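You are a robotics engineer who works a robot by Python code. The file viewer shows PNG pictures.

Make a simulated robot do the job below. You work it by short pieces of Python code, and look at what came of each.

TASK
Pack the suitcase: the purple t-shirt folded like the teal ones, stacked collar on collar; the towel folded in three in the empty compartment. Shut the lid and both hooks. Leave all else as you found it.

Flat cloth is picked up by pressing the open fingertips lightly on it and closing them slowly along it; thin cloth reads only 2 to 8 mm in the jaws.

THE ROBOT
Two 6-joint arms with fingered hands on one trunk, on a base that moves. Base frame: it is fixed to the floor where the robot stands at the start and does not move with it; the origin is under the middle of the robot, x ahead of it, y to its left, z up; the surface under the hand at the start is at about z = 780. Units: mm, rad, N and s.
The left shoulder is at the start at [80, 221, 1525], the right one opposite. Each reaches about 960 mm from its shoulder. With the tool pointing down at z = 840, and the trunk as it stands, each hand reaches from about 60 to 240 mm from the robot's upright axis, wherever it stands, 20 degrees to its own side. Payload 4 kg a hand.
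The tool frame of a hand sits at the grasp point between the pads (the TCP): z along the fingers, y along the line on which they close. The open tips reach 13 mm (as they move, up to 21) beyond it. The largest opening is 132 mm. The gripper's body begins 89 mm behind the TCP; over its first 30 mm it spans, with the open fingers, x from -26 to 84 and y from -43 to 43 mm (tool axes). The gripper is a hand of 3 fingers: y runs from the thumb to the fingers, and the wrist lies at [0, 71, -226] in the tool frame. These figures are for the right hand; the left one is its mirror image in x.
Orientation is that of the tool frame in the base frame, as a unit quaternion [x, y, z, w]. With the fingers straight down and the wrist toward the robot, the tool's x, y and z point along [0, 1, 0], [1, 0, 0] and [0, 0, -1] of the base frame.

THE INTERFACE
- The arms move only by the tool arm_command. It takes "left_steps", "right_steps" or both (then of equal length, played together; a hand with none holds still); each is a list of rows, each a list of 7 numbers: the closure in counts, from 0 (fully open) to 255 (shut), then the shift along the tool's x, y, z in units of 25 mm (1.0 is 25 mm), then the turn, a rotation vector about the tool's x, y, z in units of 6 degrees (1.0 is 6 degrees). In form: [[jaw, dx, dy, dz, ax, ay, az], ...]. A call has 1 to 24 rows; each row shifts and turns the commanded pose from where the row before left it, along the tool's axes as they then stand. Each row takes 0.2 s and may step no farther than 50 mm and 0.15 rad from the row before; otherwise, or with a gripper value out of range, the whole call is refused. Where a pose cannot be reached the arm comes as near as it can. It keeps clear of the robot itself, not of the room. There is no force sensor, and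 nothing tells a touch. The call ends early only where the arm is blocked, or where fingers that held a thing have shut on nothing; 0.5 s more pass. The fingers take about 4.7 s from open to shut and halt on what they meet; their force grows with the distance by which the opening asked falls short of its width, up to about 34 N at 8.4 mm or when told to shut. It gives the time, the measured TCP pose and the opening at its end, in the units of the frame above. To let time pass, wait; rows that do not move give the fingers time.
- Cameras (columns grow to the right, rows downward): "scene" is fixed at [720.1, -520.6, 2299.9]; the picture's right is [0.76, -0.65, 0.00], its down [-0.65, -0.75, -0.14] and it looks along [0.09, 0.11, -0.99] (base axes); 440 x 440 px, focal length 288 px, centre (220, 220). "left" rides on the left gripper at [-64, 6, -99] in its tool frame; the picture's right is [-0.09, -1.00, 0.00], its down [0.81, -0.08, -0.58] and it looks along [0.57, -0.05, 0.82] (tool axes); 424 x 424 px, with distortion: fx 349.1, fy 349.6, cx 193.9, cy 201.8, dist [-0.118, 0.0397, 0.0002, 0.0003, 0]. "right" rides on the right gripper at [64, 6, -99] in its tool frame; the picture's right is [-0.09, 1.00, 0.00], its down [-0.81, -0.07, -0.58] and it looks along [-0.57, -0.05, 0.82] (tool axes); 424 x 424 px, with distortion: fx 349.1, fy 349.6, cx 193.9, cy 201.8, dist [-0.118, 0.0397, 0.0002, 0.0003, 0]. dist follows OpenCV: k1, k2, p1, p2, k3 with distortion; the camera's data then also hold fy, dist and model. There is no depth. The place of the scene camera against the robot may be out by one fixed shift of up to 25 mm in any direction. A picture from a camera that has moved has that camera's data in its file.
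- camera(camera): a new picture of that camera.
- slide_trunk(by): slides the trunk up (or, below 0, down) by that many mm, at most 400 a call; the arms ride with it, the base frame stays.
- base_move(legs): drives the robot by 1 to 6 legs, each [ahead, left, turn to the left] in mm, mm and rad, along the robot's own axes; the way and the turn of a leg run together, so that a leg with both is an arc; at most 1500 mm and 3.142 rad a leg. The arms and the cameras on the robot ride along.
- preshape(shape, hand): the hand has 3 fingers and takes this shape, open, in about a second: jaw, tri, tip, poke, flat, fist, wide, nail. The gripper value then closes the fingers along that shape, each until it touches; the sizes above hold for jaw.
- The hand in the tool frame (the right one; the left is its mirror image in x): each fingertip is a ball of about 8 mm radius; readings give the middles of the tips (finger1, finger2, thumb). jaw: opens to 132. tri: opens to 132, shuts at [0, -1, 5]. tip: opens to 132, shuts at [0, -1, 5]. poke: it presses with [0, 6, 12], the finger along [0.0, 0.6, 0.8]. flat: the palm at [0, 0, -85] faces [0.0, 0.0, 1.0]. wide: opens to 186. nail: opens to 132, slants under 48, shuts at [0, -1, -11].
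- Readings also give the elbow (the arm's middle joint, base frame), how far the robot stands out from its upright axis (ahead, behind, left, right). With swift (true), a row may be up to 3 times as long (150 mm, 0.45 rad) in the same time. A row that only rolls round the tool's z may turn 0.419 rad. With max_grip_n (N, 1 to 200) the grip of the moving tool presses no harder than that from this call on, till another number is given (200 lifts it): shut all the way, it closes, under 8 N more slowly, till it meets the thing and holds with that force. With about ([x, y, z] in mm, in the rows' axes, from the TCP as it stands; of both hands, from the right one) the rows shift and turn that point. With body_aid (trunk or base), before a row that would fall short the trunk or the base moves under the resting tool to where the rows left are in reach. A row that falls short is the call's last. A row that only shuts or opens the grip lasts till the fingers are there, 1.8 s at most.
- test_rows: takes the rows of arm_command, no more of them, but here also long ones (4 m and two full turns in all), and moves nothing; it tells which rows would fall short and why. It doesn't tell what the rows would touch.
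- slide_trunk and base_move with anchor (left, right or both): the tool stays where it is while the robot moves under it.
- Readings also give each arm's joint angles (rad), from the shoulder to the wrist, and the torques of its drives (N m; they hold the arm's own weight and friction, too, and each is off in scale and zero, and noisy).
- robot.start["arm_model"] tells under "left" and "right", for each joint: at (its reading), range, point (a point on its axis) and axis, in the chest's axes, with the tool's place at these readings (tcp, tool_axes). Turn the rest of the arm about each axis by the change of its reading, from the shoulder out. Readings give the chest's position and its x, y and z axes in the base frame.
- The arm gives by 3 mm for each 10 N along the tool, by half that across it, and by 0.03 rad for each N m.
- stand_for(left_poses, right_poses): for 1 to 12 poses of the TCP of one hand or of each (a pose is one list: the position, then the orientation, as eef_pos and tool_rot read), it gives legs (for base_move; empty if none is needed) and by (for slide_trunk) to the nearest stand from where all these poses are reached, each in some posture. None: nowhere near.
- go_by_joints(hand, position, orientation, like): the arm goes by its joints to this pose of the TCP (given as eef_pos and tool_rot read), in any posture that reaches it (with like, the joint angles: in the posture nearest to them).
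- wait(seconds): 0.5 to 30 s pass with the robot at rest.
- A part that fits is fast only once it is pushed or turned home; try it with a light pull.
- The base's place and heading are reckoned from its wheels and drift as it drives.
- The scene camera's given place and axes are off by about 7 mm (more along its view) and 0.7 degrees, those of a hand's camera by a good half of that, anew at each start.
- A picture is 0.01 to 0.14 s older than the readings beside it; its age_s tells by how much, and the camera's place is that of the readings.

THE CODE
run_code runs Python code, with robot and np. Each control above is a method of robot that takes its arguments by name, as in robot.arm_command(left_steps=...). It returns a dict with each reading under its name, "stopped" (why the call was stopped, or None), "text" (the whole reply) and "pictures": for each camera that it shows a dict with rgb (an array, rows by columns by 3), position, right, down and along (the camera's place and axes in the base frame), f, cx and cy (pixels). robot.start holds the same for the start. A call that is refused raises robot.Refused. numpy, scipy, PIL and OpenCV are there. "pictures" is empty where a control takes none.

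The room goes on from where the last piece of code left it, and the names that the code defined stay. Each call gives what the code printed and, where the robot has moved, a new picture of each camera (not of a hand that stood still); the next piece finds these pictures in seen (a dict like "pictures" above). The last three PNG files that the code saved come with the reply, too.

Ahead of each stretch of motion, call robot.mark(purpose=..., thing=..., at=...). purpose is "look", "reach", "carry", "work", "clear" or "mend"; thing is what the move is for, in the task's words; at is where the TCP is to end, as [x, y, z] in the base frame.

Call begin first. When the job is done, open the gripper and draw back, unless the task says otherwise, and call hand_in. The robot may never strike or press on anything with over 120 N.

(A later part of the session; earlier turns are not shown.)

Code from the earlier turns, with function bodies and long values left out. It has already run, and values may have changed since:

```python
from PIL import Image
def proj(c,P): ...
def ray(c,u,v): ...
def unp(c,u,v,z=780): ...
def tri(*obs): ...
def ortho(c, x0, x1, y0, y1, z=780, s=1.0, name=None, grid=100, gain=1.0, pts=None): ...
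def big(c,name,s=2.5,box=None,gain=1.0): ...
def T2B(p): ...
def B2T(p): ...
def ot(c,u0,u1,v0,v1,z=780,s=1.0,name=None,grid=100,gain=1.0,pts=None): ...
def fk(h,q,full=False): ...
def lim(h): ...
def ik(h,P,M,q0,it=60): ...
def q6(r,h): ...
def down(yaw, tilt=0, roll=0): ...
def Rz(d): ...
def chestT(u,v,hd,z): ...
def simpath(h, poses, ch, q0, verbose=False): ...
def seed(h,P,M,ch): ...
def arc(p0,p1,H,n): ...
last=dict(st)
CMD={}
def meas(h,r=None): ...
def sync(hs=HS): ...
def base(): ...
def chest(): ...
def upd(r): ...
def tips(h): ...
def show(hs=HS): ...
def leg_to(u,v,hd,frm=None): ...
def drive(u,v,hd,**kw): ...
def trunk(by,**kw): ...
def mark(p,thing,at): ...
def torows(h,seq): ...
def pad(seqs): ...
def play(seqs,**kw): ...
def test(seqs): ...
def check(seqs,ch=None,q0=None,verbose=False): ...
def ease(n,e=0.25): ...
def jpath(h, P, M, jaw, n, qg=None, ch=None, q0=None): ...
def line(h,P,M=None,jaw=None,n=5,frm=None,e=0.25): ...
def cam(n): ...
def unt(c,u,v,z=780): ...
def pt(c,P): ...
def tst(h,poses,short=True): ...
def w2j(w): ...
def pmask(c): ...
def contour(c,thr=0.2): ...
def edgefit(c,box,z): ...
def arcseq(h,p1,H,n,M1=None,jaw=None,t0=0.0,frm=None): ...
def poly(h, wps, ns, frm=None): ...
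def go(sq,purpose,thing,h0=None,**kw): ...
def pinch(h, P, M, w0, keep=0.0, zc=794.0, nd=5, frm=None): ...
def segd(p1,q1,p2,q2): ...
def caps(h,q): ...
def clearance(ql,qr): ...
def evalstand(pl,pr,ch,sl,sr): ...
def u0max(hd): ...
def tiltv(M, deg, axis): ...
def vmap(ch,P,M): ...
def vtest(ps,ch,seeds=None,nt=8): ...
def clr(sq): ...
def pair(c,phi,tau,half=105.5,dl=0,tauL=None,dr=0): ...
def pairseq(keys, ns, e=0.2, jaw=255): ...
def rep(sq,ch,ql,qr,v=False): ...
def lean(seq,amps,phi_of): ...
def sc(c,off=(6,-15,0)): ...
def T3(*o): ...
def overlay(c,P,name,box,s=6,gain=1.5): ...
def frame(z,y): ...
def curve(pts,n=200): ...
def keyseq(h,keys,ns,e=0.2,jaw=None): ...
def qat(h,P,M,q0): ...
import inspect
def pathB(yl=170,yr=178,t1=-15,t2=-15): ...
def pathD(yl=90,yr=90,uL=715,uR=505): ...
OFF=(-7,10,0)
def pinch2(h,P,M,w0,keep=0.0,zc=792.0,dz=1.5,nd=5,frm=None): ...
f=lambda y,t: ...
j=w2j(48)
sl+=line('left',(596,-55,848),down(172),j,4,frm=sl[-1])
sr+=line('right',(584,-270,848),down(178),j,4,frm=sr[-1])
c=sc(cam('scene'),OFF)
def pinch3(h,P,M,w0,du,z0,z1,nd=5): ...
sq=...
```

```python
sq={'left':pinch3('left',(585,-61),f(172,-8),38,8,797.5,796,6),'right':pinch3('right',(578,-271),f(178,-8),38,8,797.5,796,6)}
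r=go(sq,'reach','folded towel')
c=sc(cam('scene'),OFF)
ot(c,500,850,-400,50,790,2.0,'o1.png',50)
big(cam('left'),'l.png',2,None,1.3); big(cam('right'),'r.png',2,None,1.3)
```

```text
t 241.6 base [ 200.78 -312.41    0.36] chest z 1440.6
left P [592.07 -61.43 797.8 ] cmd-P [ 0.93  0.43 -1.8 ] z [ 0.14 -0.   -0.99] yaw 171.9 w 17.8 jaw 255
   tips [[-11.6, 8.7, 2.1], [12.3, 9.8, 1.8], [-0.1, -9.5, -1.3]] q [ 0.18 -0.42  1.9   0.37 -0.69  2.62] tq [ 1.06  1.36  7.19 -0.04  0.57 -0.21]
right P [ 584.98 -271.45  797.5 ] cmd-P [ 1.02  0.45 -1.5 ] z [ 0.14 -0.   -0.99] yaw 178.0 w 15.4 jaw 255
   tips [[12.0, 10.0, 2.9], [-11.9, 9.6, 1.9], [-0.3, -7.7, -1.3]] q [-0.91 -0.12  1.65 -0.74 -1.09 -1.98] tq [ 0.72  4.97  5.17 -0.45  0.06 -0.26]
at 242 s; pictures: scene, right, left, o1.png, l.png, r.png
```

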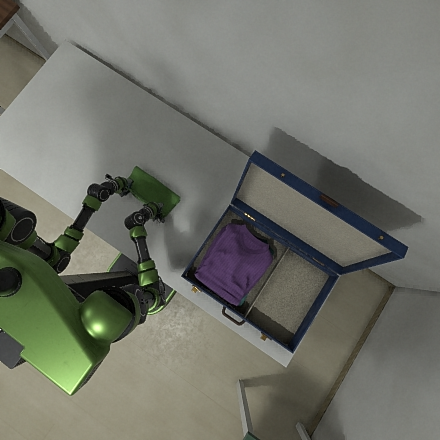

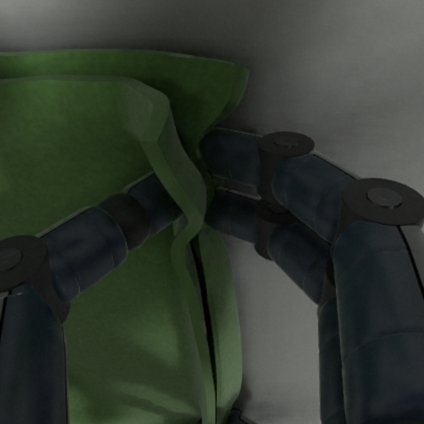

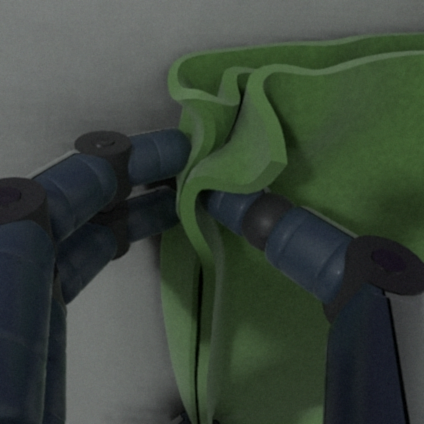

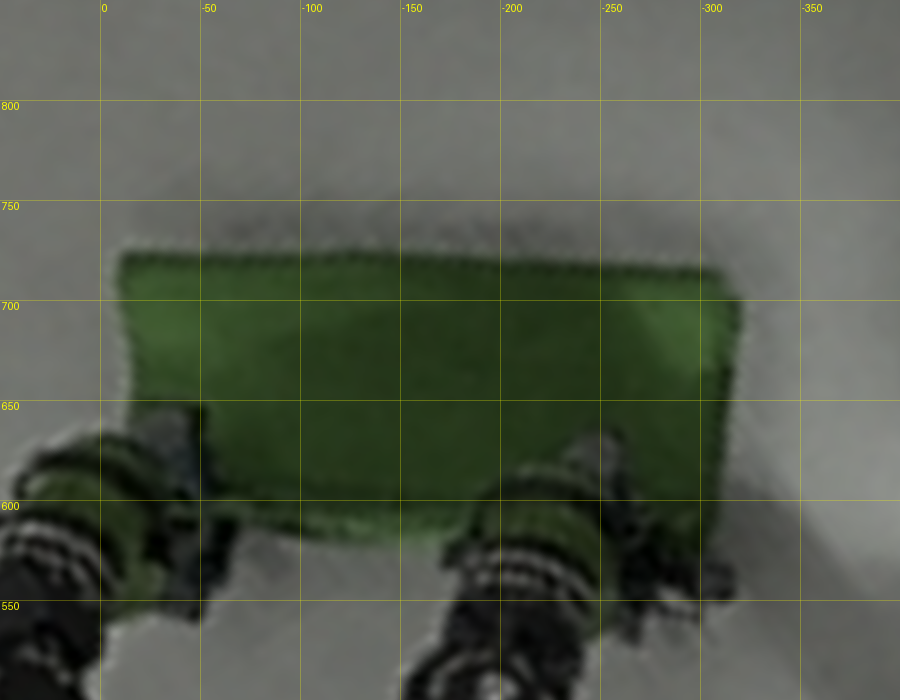

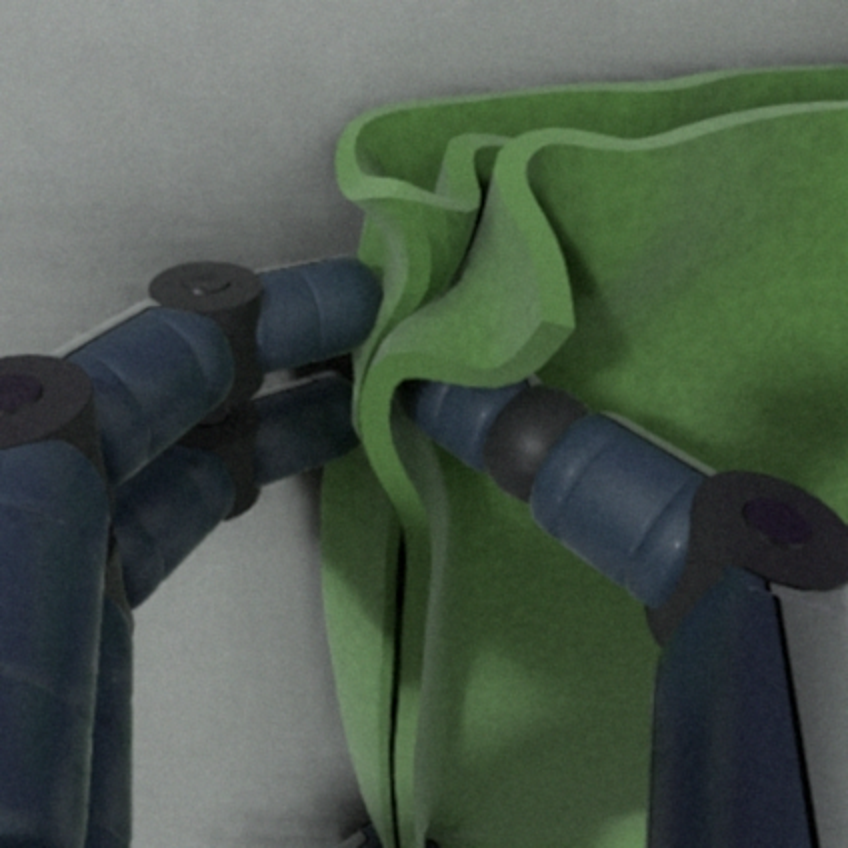

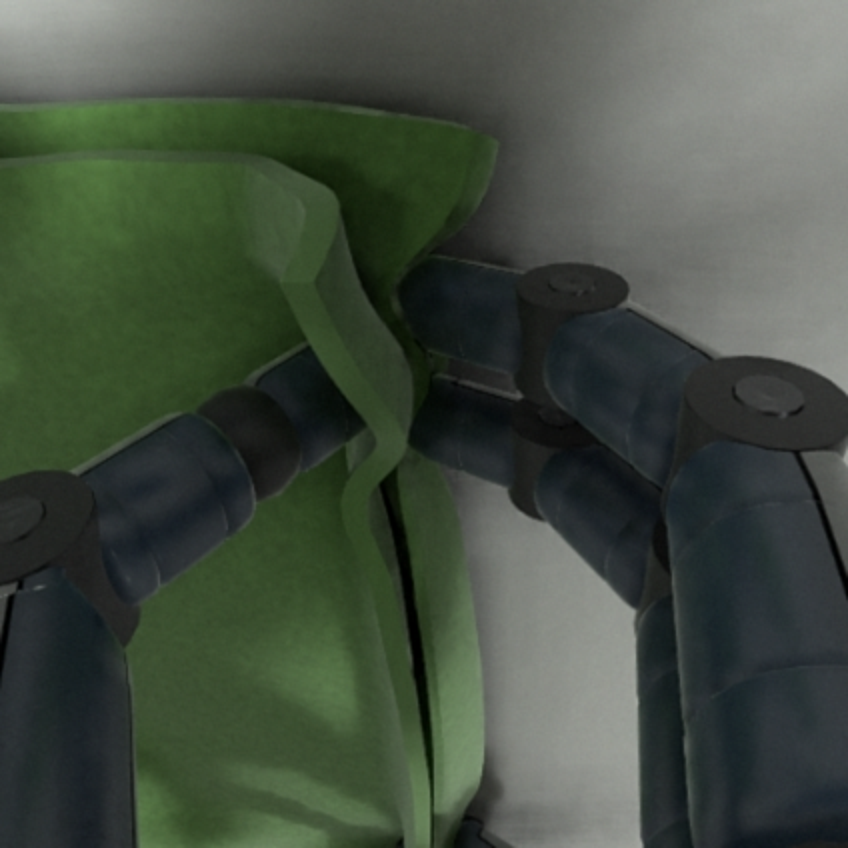

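```python
def pr2(c,rot,tau=0,half=105,dl=-8,dr=-2):
    # both hands fingers toward 180+rot; d points from right hand to left hand
    d=np.array([np.cos(np.radians(90+rot)),np.sin(np.radians(90+rot)),0]);c=np.array(c,float)
    return (c+half*d,tiltv(down(180+rot+dl),-tau,d)),(c-half*d,tiltv(down(180+rot+dr),-tau,d))
def prseq(keys,ns,e=0.2,jaw=255):
    from scipy.interpolate import PchipInterpolator
    keys=np.array(keys,float);t=np.r_[0,np.cumsum(ns)]/sum(ns);fi=PchipInterpolator(t,keys,axis=0);out={'left':[],'right':[]}
    for s in ease(sum(ns),e):
        k=fi(s);l,r=pr2(k[:3],k[3],k[4],k[5],k[6],k[7]);out['left'].append((*l,jaw));out['right'].append((*r,jaw))
    return out
print(CMD['left'][0],CMD['right'][0],pr2((589.5,-166,796),-1.9,8,105,-6.1,-0.1))
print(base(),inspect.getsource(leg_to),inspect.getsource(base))
b0=np.array([195,-313,0.4]);b1=np.array([228,-660,-35])
for cen,rot in [((660,-330,1010),-35),((680,-380,1010),-45),((650,-300,1010),-30)]:
    K=[(589.5,-166,796,-1.9,8,105,-6.1,-0.1),(640,-166,880,-2,4,105,-6,0),(660,-190,980,-6,0,104,-6,0),(*cen,rot,0,103,-4,0)]
    sq=prseq(K,[6,6,10]);check(sq);clr(sq)
    o=simpath('right',[(p,m) for p,m,j in sq['right']],chest(),q6(last,'right'));o2=simpath('left',[(p,m) for p,m,j in sq['left']],chest(),q6(last,'left'))
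    print(' q1min',min(x[4][1] for x in o),min(x[4][1] for x in o2))
    L=sq['left'][-1];camL=L[0]+L[1]@np.array([-84,0,-100])
    for s in np.linspace(0,1,6):
        b=b0+(b1-b0)*s;R=Rz(b[2]-b0[2]);p=R@(camL-np.r_[b0[:2],0])+np.r_[b[:2],0];print('   ',np.round(p),end='')
    print()
```

```text
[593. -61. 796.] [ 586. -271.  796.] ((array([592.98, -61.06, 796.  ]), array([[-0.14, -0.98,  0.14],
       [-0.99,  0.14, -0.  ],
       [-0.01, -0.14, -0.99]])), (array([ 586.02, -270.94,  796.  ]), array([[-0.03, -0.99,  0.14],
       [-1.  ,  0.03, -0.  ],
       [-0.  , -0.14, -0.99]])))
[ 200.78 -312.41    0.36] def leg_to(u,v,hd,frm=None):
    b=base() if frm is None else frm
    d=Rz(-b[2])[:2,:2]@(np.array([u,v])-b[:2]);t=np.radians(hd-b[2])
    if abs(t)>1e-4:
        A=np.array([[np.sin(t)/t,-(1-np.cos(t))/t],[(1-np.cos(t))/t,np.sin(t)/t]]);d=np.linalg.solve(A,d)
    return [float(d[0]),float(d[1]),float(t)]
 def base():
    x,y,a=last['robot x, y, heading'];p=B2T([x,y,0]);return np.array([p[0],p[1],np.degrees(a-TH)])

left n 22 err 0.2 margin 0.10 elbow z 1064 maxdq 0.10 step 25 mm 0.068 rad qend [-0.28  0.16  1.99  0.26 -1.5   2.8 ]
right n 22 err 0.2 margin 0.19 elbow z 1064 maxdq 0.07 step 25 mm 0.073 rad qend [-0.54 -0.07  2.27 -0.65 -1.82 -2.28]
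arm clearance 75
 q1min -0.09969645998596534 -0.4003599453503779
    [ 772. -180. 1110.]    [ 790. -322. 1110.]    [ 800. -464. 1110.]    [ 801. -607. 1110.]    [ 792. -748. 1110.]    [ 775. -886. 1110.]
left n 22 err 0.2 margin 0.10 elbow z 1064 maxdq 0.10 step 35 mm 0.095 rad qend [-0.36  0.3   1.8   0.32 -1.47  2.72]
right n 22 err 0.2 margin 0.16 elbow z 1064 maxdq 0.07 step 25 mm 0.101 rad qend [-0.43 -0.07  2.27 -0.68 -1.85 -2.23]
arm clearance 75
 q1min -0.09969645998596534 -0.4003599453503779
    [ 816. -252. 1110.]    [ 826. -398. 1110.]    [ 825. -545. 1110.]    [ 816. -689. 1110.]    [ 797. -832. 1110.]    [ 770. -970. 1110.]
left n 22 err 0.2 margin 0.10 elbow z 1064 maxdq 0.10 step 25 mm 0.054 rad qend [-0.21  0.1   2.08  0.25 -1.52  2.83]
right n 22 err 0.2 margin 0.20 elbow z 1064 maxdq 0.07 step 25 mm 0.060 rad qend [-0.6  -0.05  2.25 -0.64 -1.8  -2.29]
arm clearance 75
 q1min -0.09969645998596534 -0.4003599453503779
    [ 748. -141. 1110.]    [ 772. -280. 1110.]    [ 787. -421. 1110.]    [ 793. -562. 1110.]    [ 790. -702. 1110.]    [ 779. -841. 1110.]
at 242 s; pictures: none, as the robot has not moved
```

```python
K=[(589.5,-166,796,-1.9,8,105,-6.1,-0.1),(640,-166,880,-2,4,105,-7,0),(660,-190,975,-6,0,104,-7,0),(668,-345,1010,-40,0,104,-5,0)]
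sq=prseq(K,[7,6,11]);check(sq)
r=go(sq,'carry','folded towel')
c=sc(cam('scene'),OFF)
big(c,'s.png',5,(100,130,280,310),1.3)
big(cam('left'),'l.png',2,None,1.3); big(cam('right'),'r.png',2,None,1.3)
```

```text
left n 24 err 0.2 margin 0.12 elbow z 1064 maxdq 0.09 step 25 mm 0.073 rad qend [-0.29  0.22  1.91  0.31 -1.5   2.73]
right n 24 err 0.2 margin 0.16 elbow z 1064 maxdq 0.07 step 23 mm 0.078 rad qend [-0.52 -0.07  2.27 -0.68 -1.85 -2.23]
t 247.6 base [ 200.78 -312.41    0.36] chest z 1440.5
left P [ 735.37 -265.78 1010.1 ] cmd-P [-0.52  0.45 -0.1 ] z [-0. -0. -1.] yaw 135.1 w 15.8 jaw 255
   tips [[-12.2, 10.5, 4.0], [12.2, 9.1, 2.9], [-0.3, -7.9, -1.2]] q [-0.3   0.21  1.93  0.3  -1.51  2.74] tq [ 0.85 15.31  8.57  0.06  0.63 -0.11]
right P [ 601.43 -426.8  1008.7 ] cmd-P [-0.28  2.14  1.3 ] z [ 0.  0. -1.] yaw 139.9 w 12.6 jaw 255
   tips [[12.0, 10.0, 2.9], [-11.7, 9.1, 2.5], [0.4, -6.8, -1.4]] q [-0.51 -0.09  2.29 -0.67 -1.84 -2.23] tq [-0.82  6.11  6.49 -0.5   0.4  -0.07]
at 248 s; pictures: scene, right, left, s.png, l.png, r.png
```

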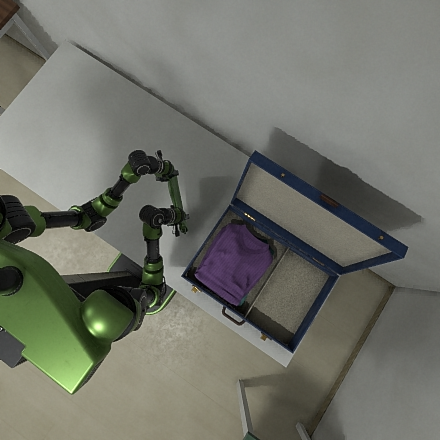

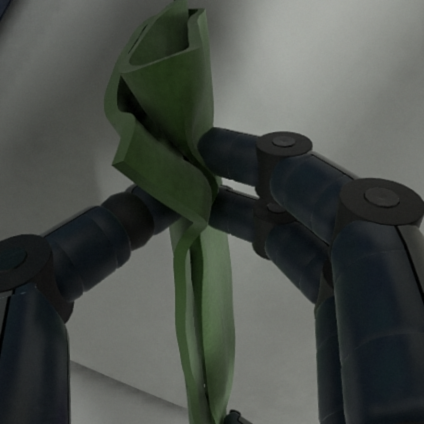

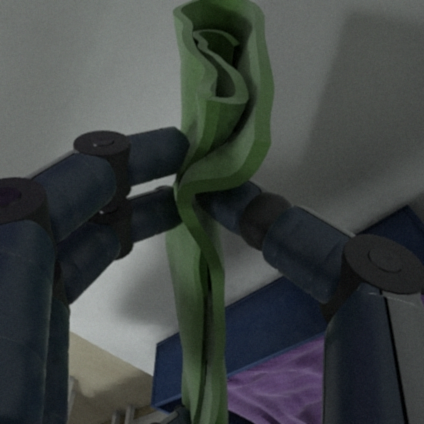

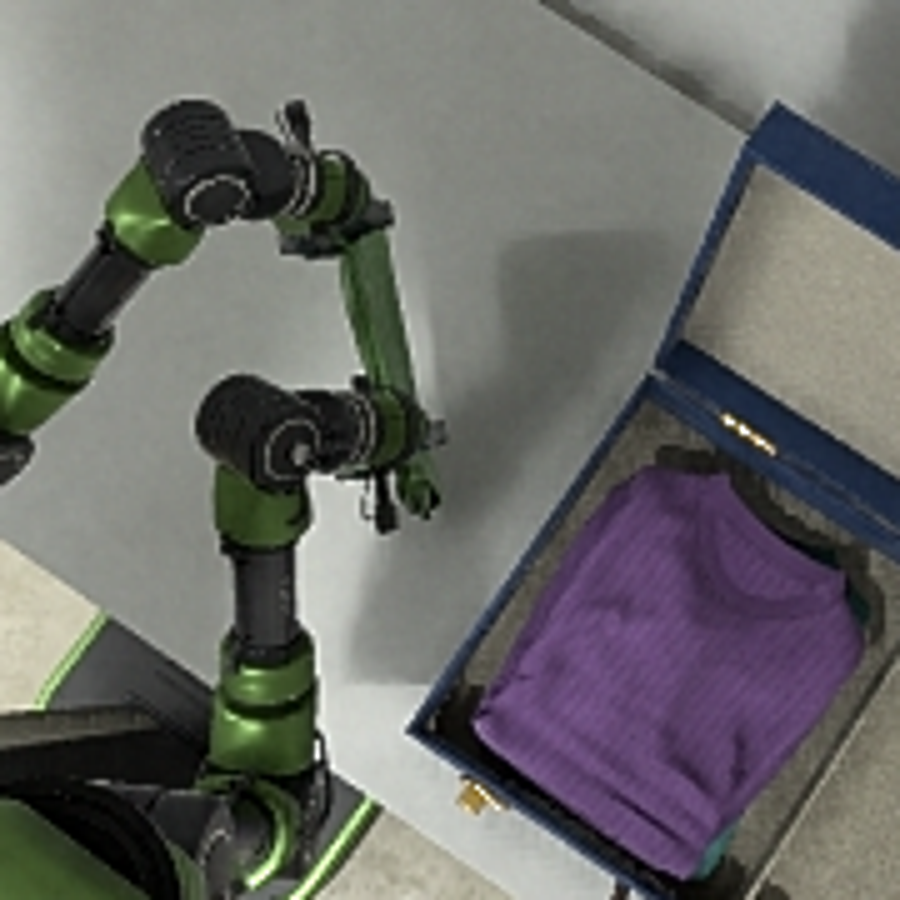

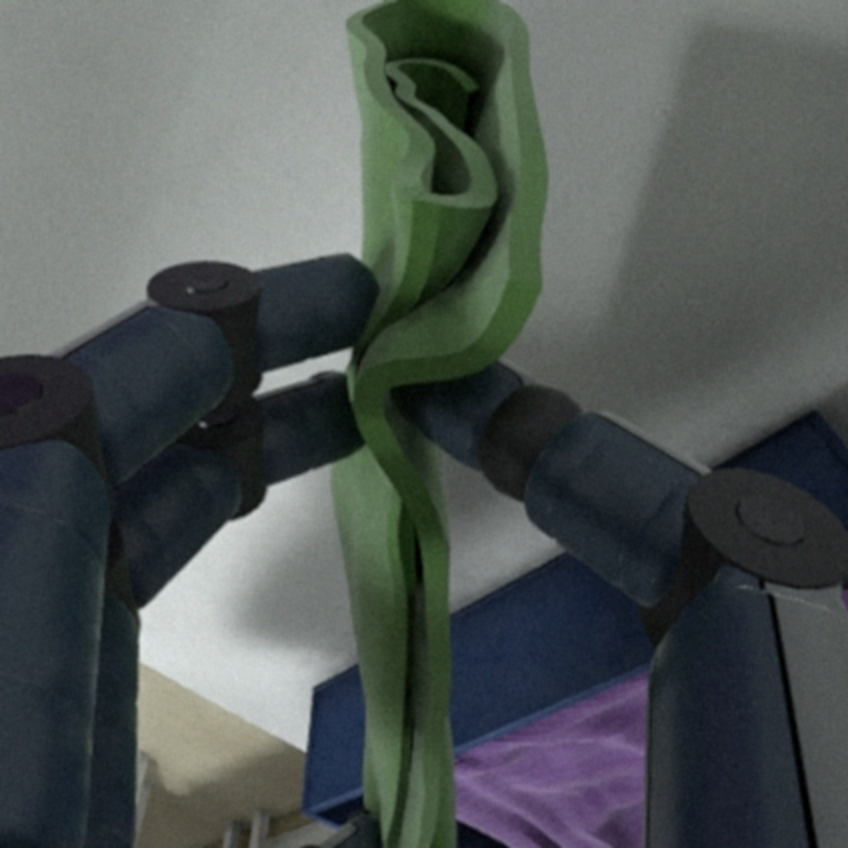

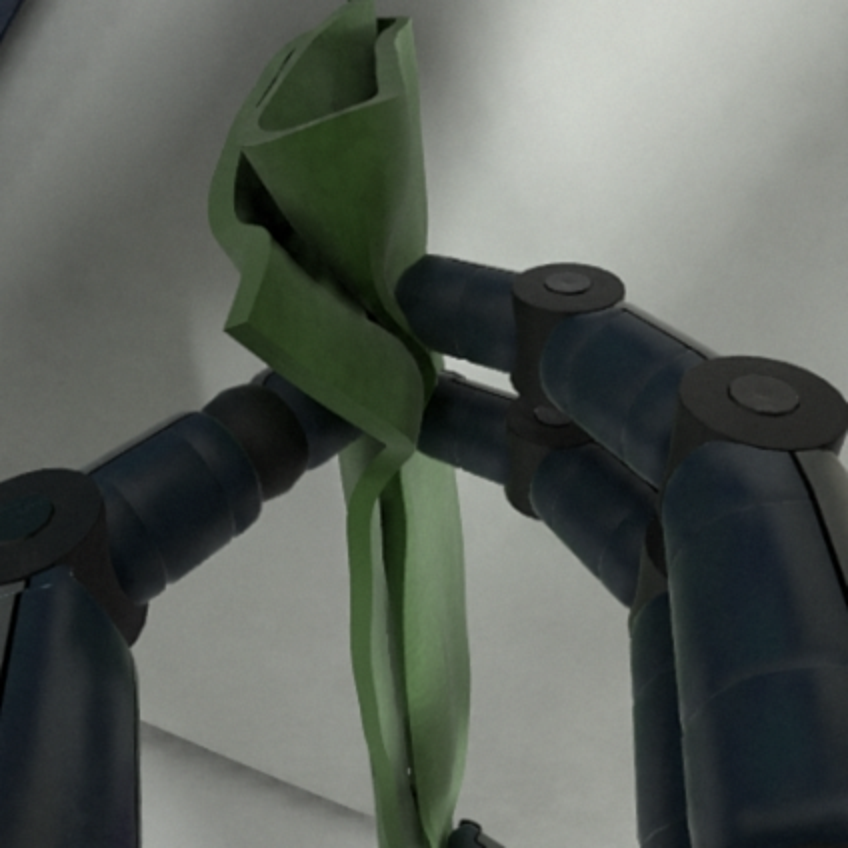

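```python
mark('carry','folded towel',(600,-950,1070))
trunk(60); r=drive(220,-665,-35); print(r.get('stopped')); show()
c=sc(cam('scene'),OFF)
ot(c,300,950,-1300,-500,880,1.4,'o1.png',50)
big(cam('left'),'l.png',2,None,1.3); big(cam('right'),'r.png',2,None,1.3)
```

```text
None
t 252.9 base [ 221.21 -658.49  -33.62] chest z 1500.5
left P [ 688.9  -922.54 1069.9 ] cmd-P [0. 0. 0.] z [-0.  0. -1.] yaw 100.8 w 14.6 jaw 255
   tips [[-12.2, 10.5, 4.0], [12.1, 8.0, 1.8], [-0.3, -7.9, -1.2]] q [-0.3   0.21  1.93  0.3  -1.51  2.74] tq [ 0.73 14.93  8.94 -0.04  0.61 -0.11]
right P [ 487.58 -979.57 1068.  ] cmd-P [0. 0. 0.] z [ 0.  0. -1.] yaw 105.7 w 11.9 jaw 255
   tips [[11.8, 9.8, 3.2], [-11.4, 9.0, 3.4], [-0.2, -5.3, -0.1]] q [-0.52 -0.09  2.29 -0.68 -1.84 -2.23] tq [-0.97  5.79  6.52 -0.49  0.27 -0.2 ]
at 254 s; pictures: scene, right, left, o1.png, l.png, r.png
```

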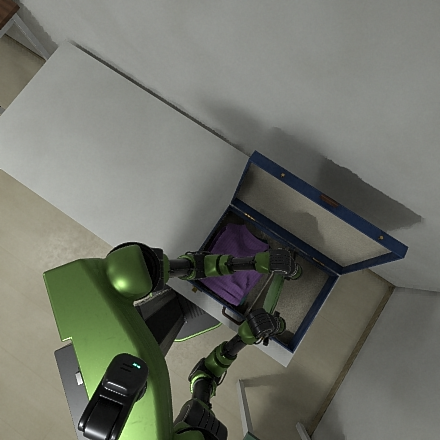

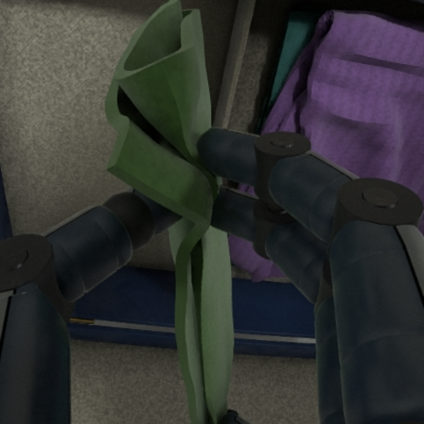

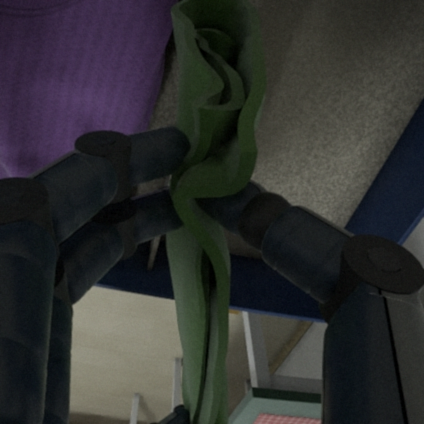

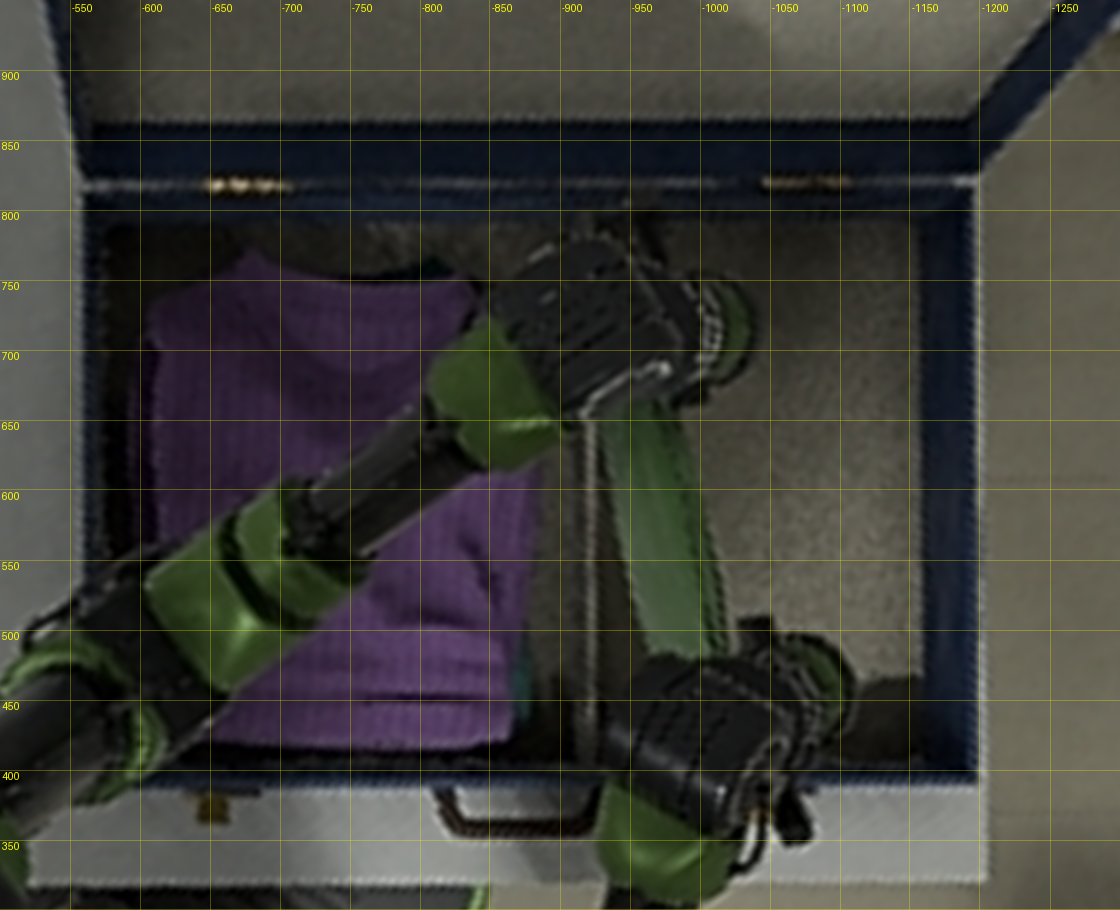

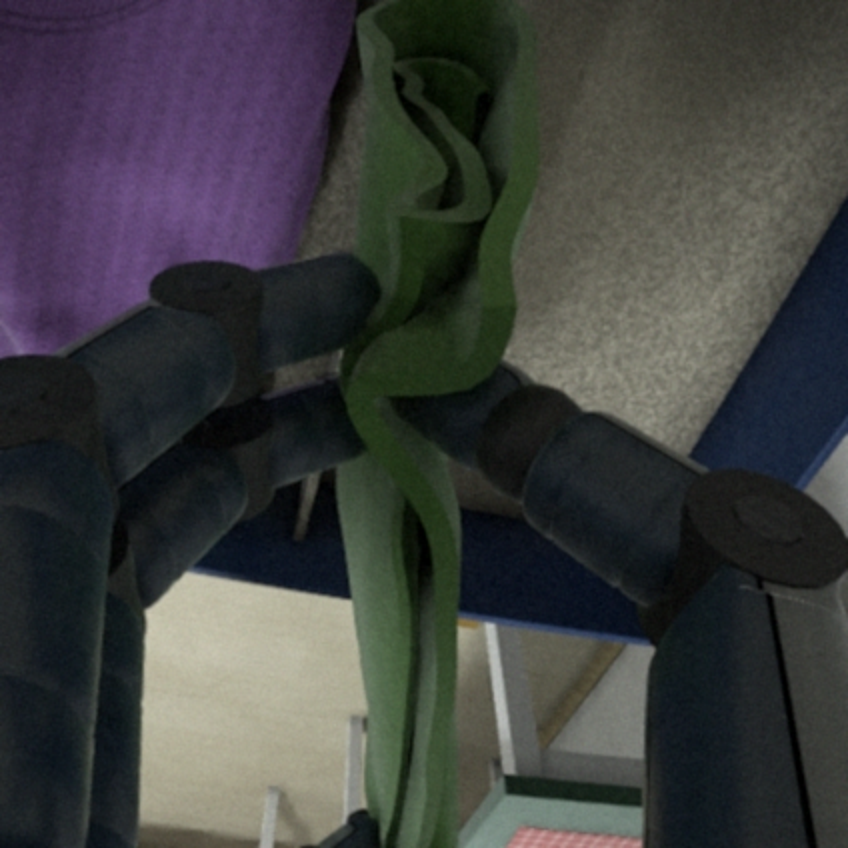

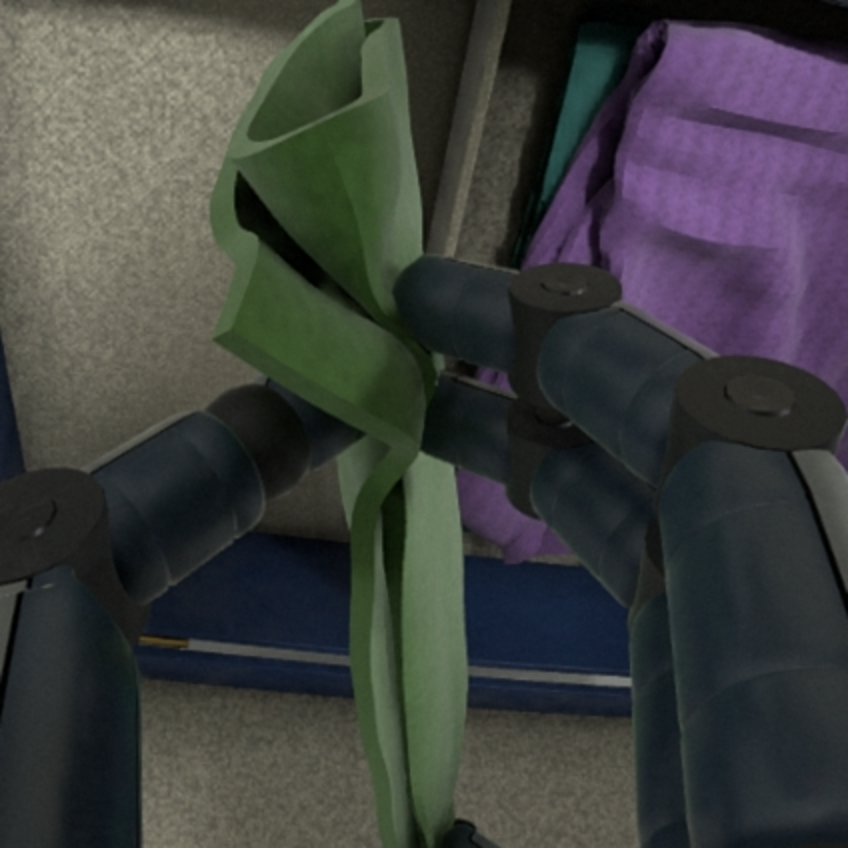

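```python
ot(cam('left'),300,950,-1300,-700,880,1.4,'a.png',50,1.6)
ot(cam('right'),300,950,-1300,-700,880,1.4,'b.png',50,1.6)
a=ot(cam('left'),300,950,-1300,-700,790,1.0,'c1.png',50,1.6);b=ot(cam('right'),300,950,-1300,-700,790,1.0,'c2.png',50,1.6)
I=Image.new('RGB',(1200,650));I.paste(Image.open('c1.png'),(0,0));I.paste(Image.open('c2.png'),(600,0));I.save('c.png')
for n in ['a.png','b.png']: Image.open(n).copy().save(n)
```

```text
at 254 s; pictures: c.png, a.png, b.png
```

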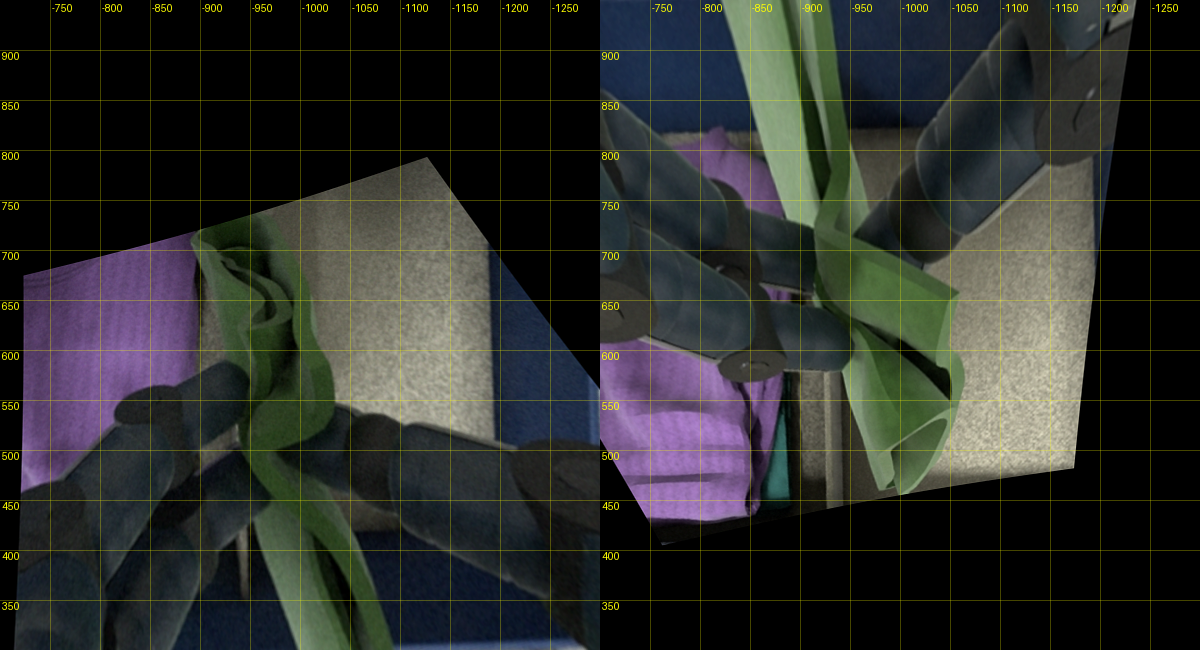

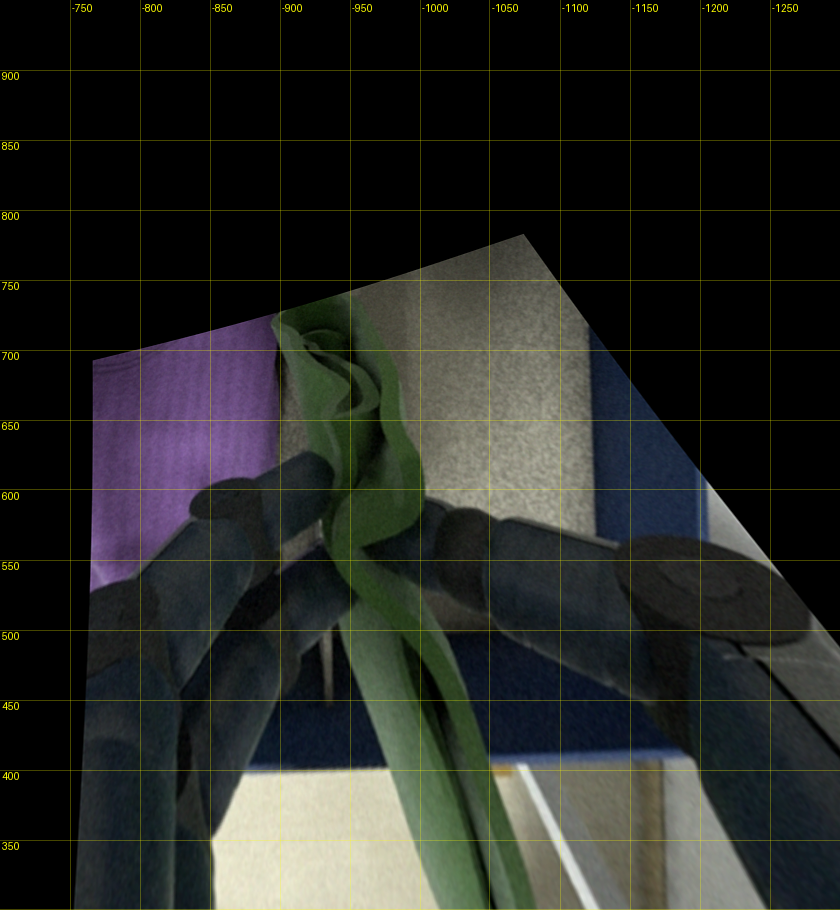

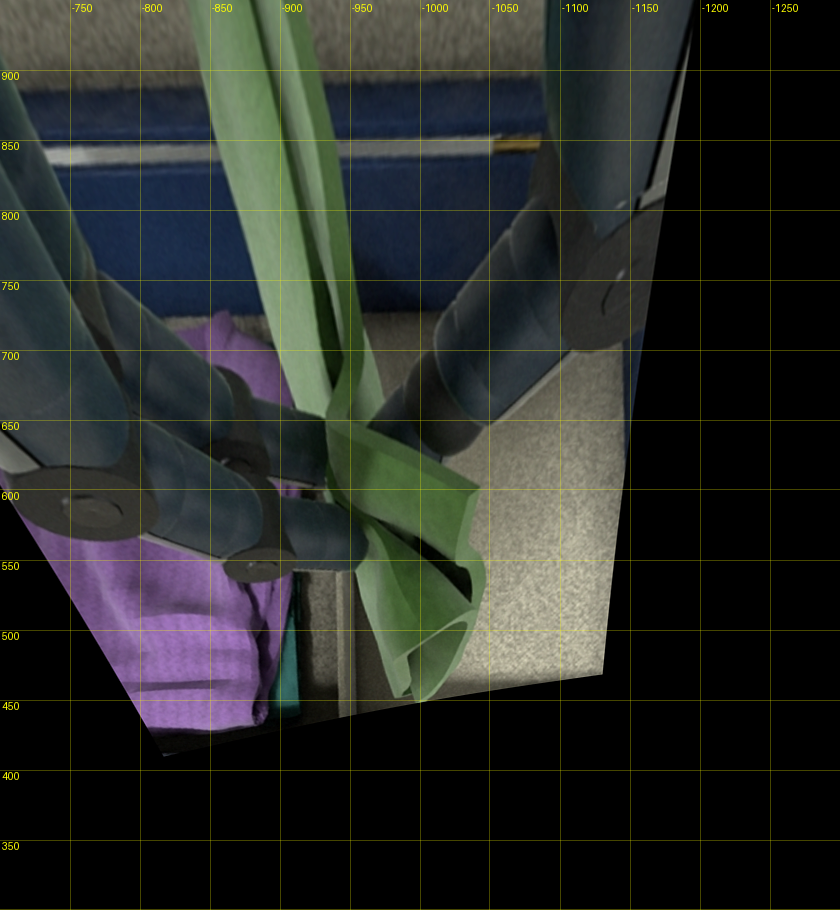

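```python
K=[(588.2,-951.1,1069,-74.2,0,104.6,-5,0),(612,-1085,1045,-85,0,104,-5,0),(619,-1138,985,-88.2,0,104,-5,0),(619,-1130,945,-88.2,0,104,-5,0)]
sq=prseq(K,[8,5,4]);check(sq);clr(sq)
K2=[K[-1],(618,-1098,920,-88.2,2,104,-5,0),(616,-1050,873,-88.2,5,104,-5,0),(615,-1002,820,-88.2,6,104,-5,0)]
s2=prseq(K2,[3,4,5]);
o=simpath('left',[(p,m) for p,m,j in sq['left']+s2['left']],chest(),q6(last,'left'));o2=simpath('right',[(p,m) for p,m,j in sq['right']+s2['right']],chest(),q6(last,'right'))
print(max(x[0] for x in o+o2),min(x[1] for x in o+o2),min(x[4][2] for x in o+o2),min(round(clearance(a[4],b[4])) for a,b in zip(o,o2)))
r=go(sq,'carry','folded towel')
c=sc(cam('scene'),OFF)
big(cam('left'),'l.png',2,None,1.6); big(cam('right'),'r.png',2,None,1.6)
```

```text
left n 17 err 0.1 margin 0.28 elbow z 1146 maxdq 0.15 step 25 mm 0.032 rad qend [-0.44  0.78  0.63  0.5  -0.87  2.33]
right n 17 err 0.1 margin 0.16 elbow z 1123 maxdq 0.06 step 21 mm 0.032 rad qend [-0.13  0.04  1.77 -0.61 -1.46 -2.1 ]
arm clearance 71
0.14916024429724728 0.1641149571030327 0.6300527430243156 59
t 258.8 base [ 221.14 -658.37  -33.62] chest z 1500.5
left P [  723.13 -1125.92   944.7 ] cmd-P [-0.18 -0.81  0.3 ] z [ 0.  0. -1.] yaw 86.8 w 13.4 jaw 255
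   tips [[-12.2, 10.5, 4.0], [11.7, 7.7, 2.8], [-0.3, -7.0, -0.2]] q [-0.45  0.76  0.68  0.47 -0.89  2.35] tq [ 1.22 26.28  9.41  0.19  0.44 -0.22]
right P [  515.18 -1132.74   944.8 ] cmd-P [-0.13 -0.53  0.2 ] z [ 0.01 -0.   -1.  ] yaw 91.8 w 11.8 jaw 255
   tips [[11.8, 9.8, 3.2], [-11.9, 10.2, 3.8], [-0.2, -5.3, -0.1]] q [-0.13  0.02  1.79 -0.61 -1.45 -2.1 ] tq [ 0.11  9.38  6.91 -0.55  0.3  -0.07]
at 259 s; pictures: scene, right, left, l.png, r.png
```

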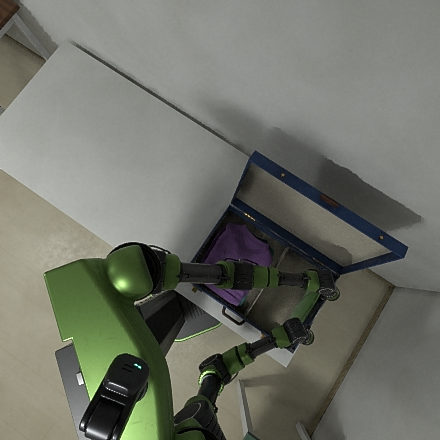

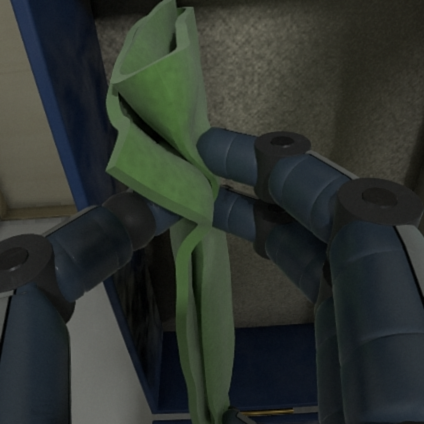

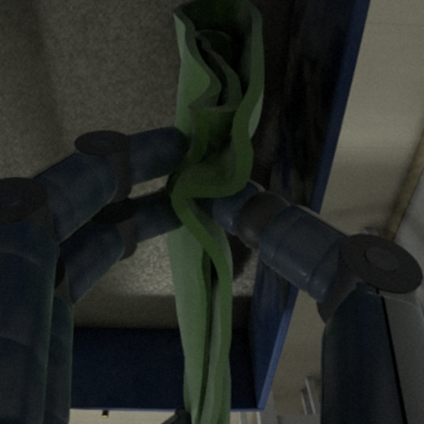

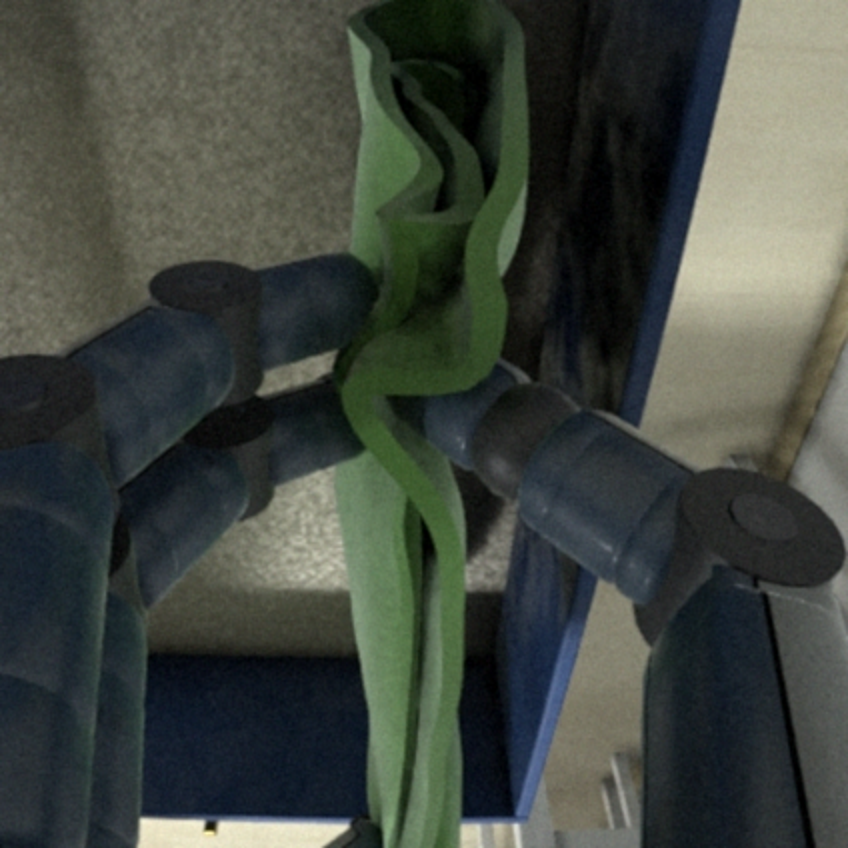

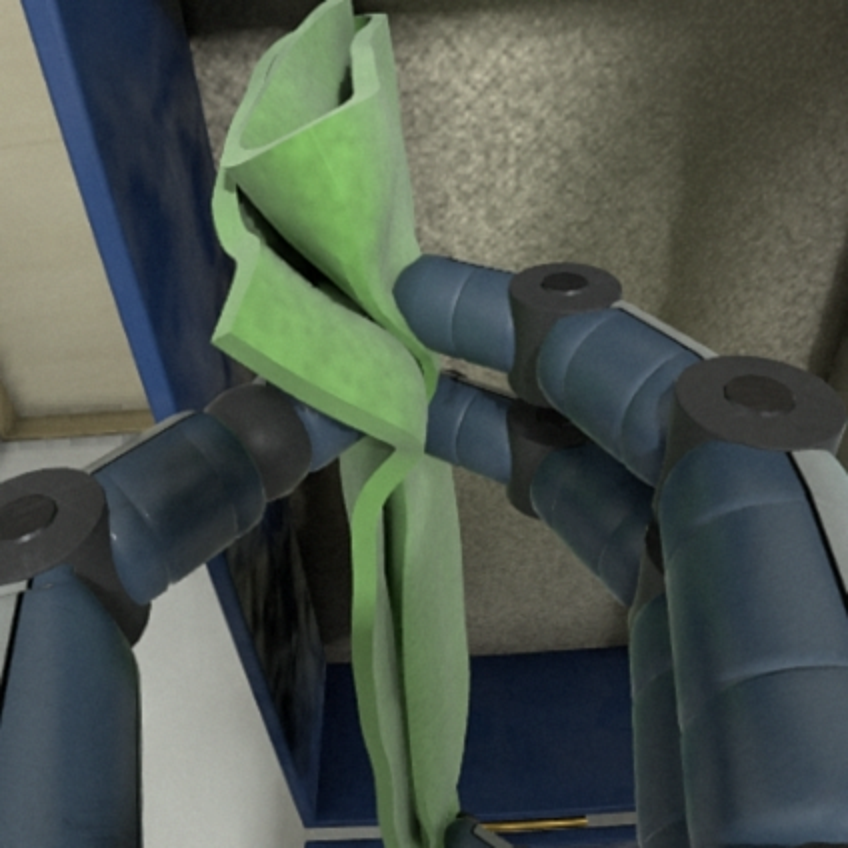

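```python
K2=[K[-1],(619,-1118,928,-88.2,1,104,-5,0),(618,-1090,907,-88.2,3,104,-5,0),(616,-1050,868,-88.2,5,104,-5,0),(615,-1006,822,-88.2,6,104,-5,0)]
sq=prseq(K2,[3,3,4,5]);check(sq)
r=go(sq,'carry','folded towel')
c=sc(cam('scene'),OFF)
ot(c,350,900,-1250,-850,800,1.8,'o1.png',50,1.5)
big(cam('left'),'l.png',2,None,1.6); big(cam('right'),'r.png',2,None,1.6)
```

```text
left n 15 err 0.2 margin 0.60 elbow z 1171 maxdq 0.06 step 17 mm 0.015 rad qend [-0.3   0.4   0.89  0.75 -0.78  1.99]
right n 15 err 0.2 margin 0.56 elbow z 1124 maxdq 0.06 step 17 mm 0.015 rad qend [-0.51 -0.06  1.49 -0.81 -1.4  -1.55]
t 263.5 base [ 221.14 -658.37  -33.62] chest z 1500.4
left P [  720.08 -1001.29   822.3 ] cmd-P [-1.13 -1.44 -0.3 ] z [ 0.  -0.1 -1. ] yaw 87.1 w 13.3 jaw 255
   tips [[-12.2, 10.5, 4.0], [12.4, 8.9, 1.8], [-0.3, -7.0, -0.2]] q [-0.3   0.39  0.91  0.73 -0.79  2.02] tq [ 0.39 19.8   8.45  0.22  0.5  -0.19]
right P [  511.95 -1007.64   822.3 ] cmd-P [-0.9  -1.63 -0.3 ] z [ 0.  -0.1 -1. ] yaw 91.7 w 11.8 jaw 255
   tips [[11.8, 9.8, 3.2], [-11.2, 9.0, 4.3], [-0.2, -5.3, -0.1]] q [-0.51 -0.07  1.51 -0.81 -1.4  -1.55] tq [-0.43  6.85  6.85 -0.49  0.   -0.14]
at 263 s; pictures: scene, right, left, o1.png, l.png, r.png
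```

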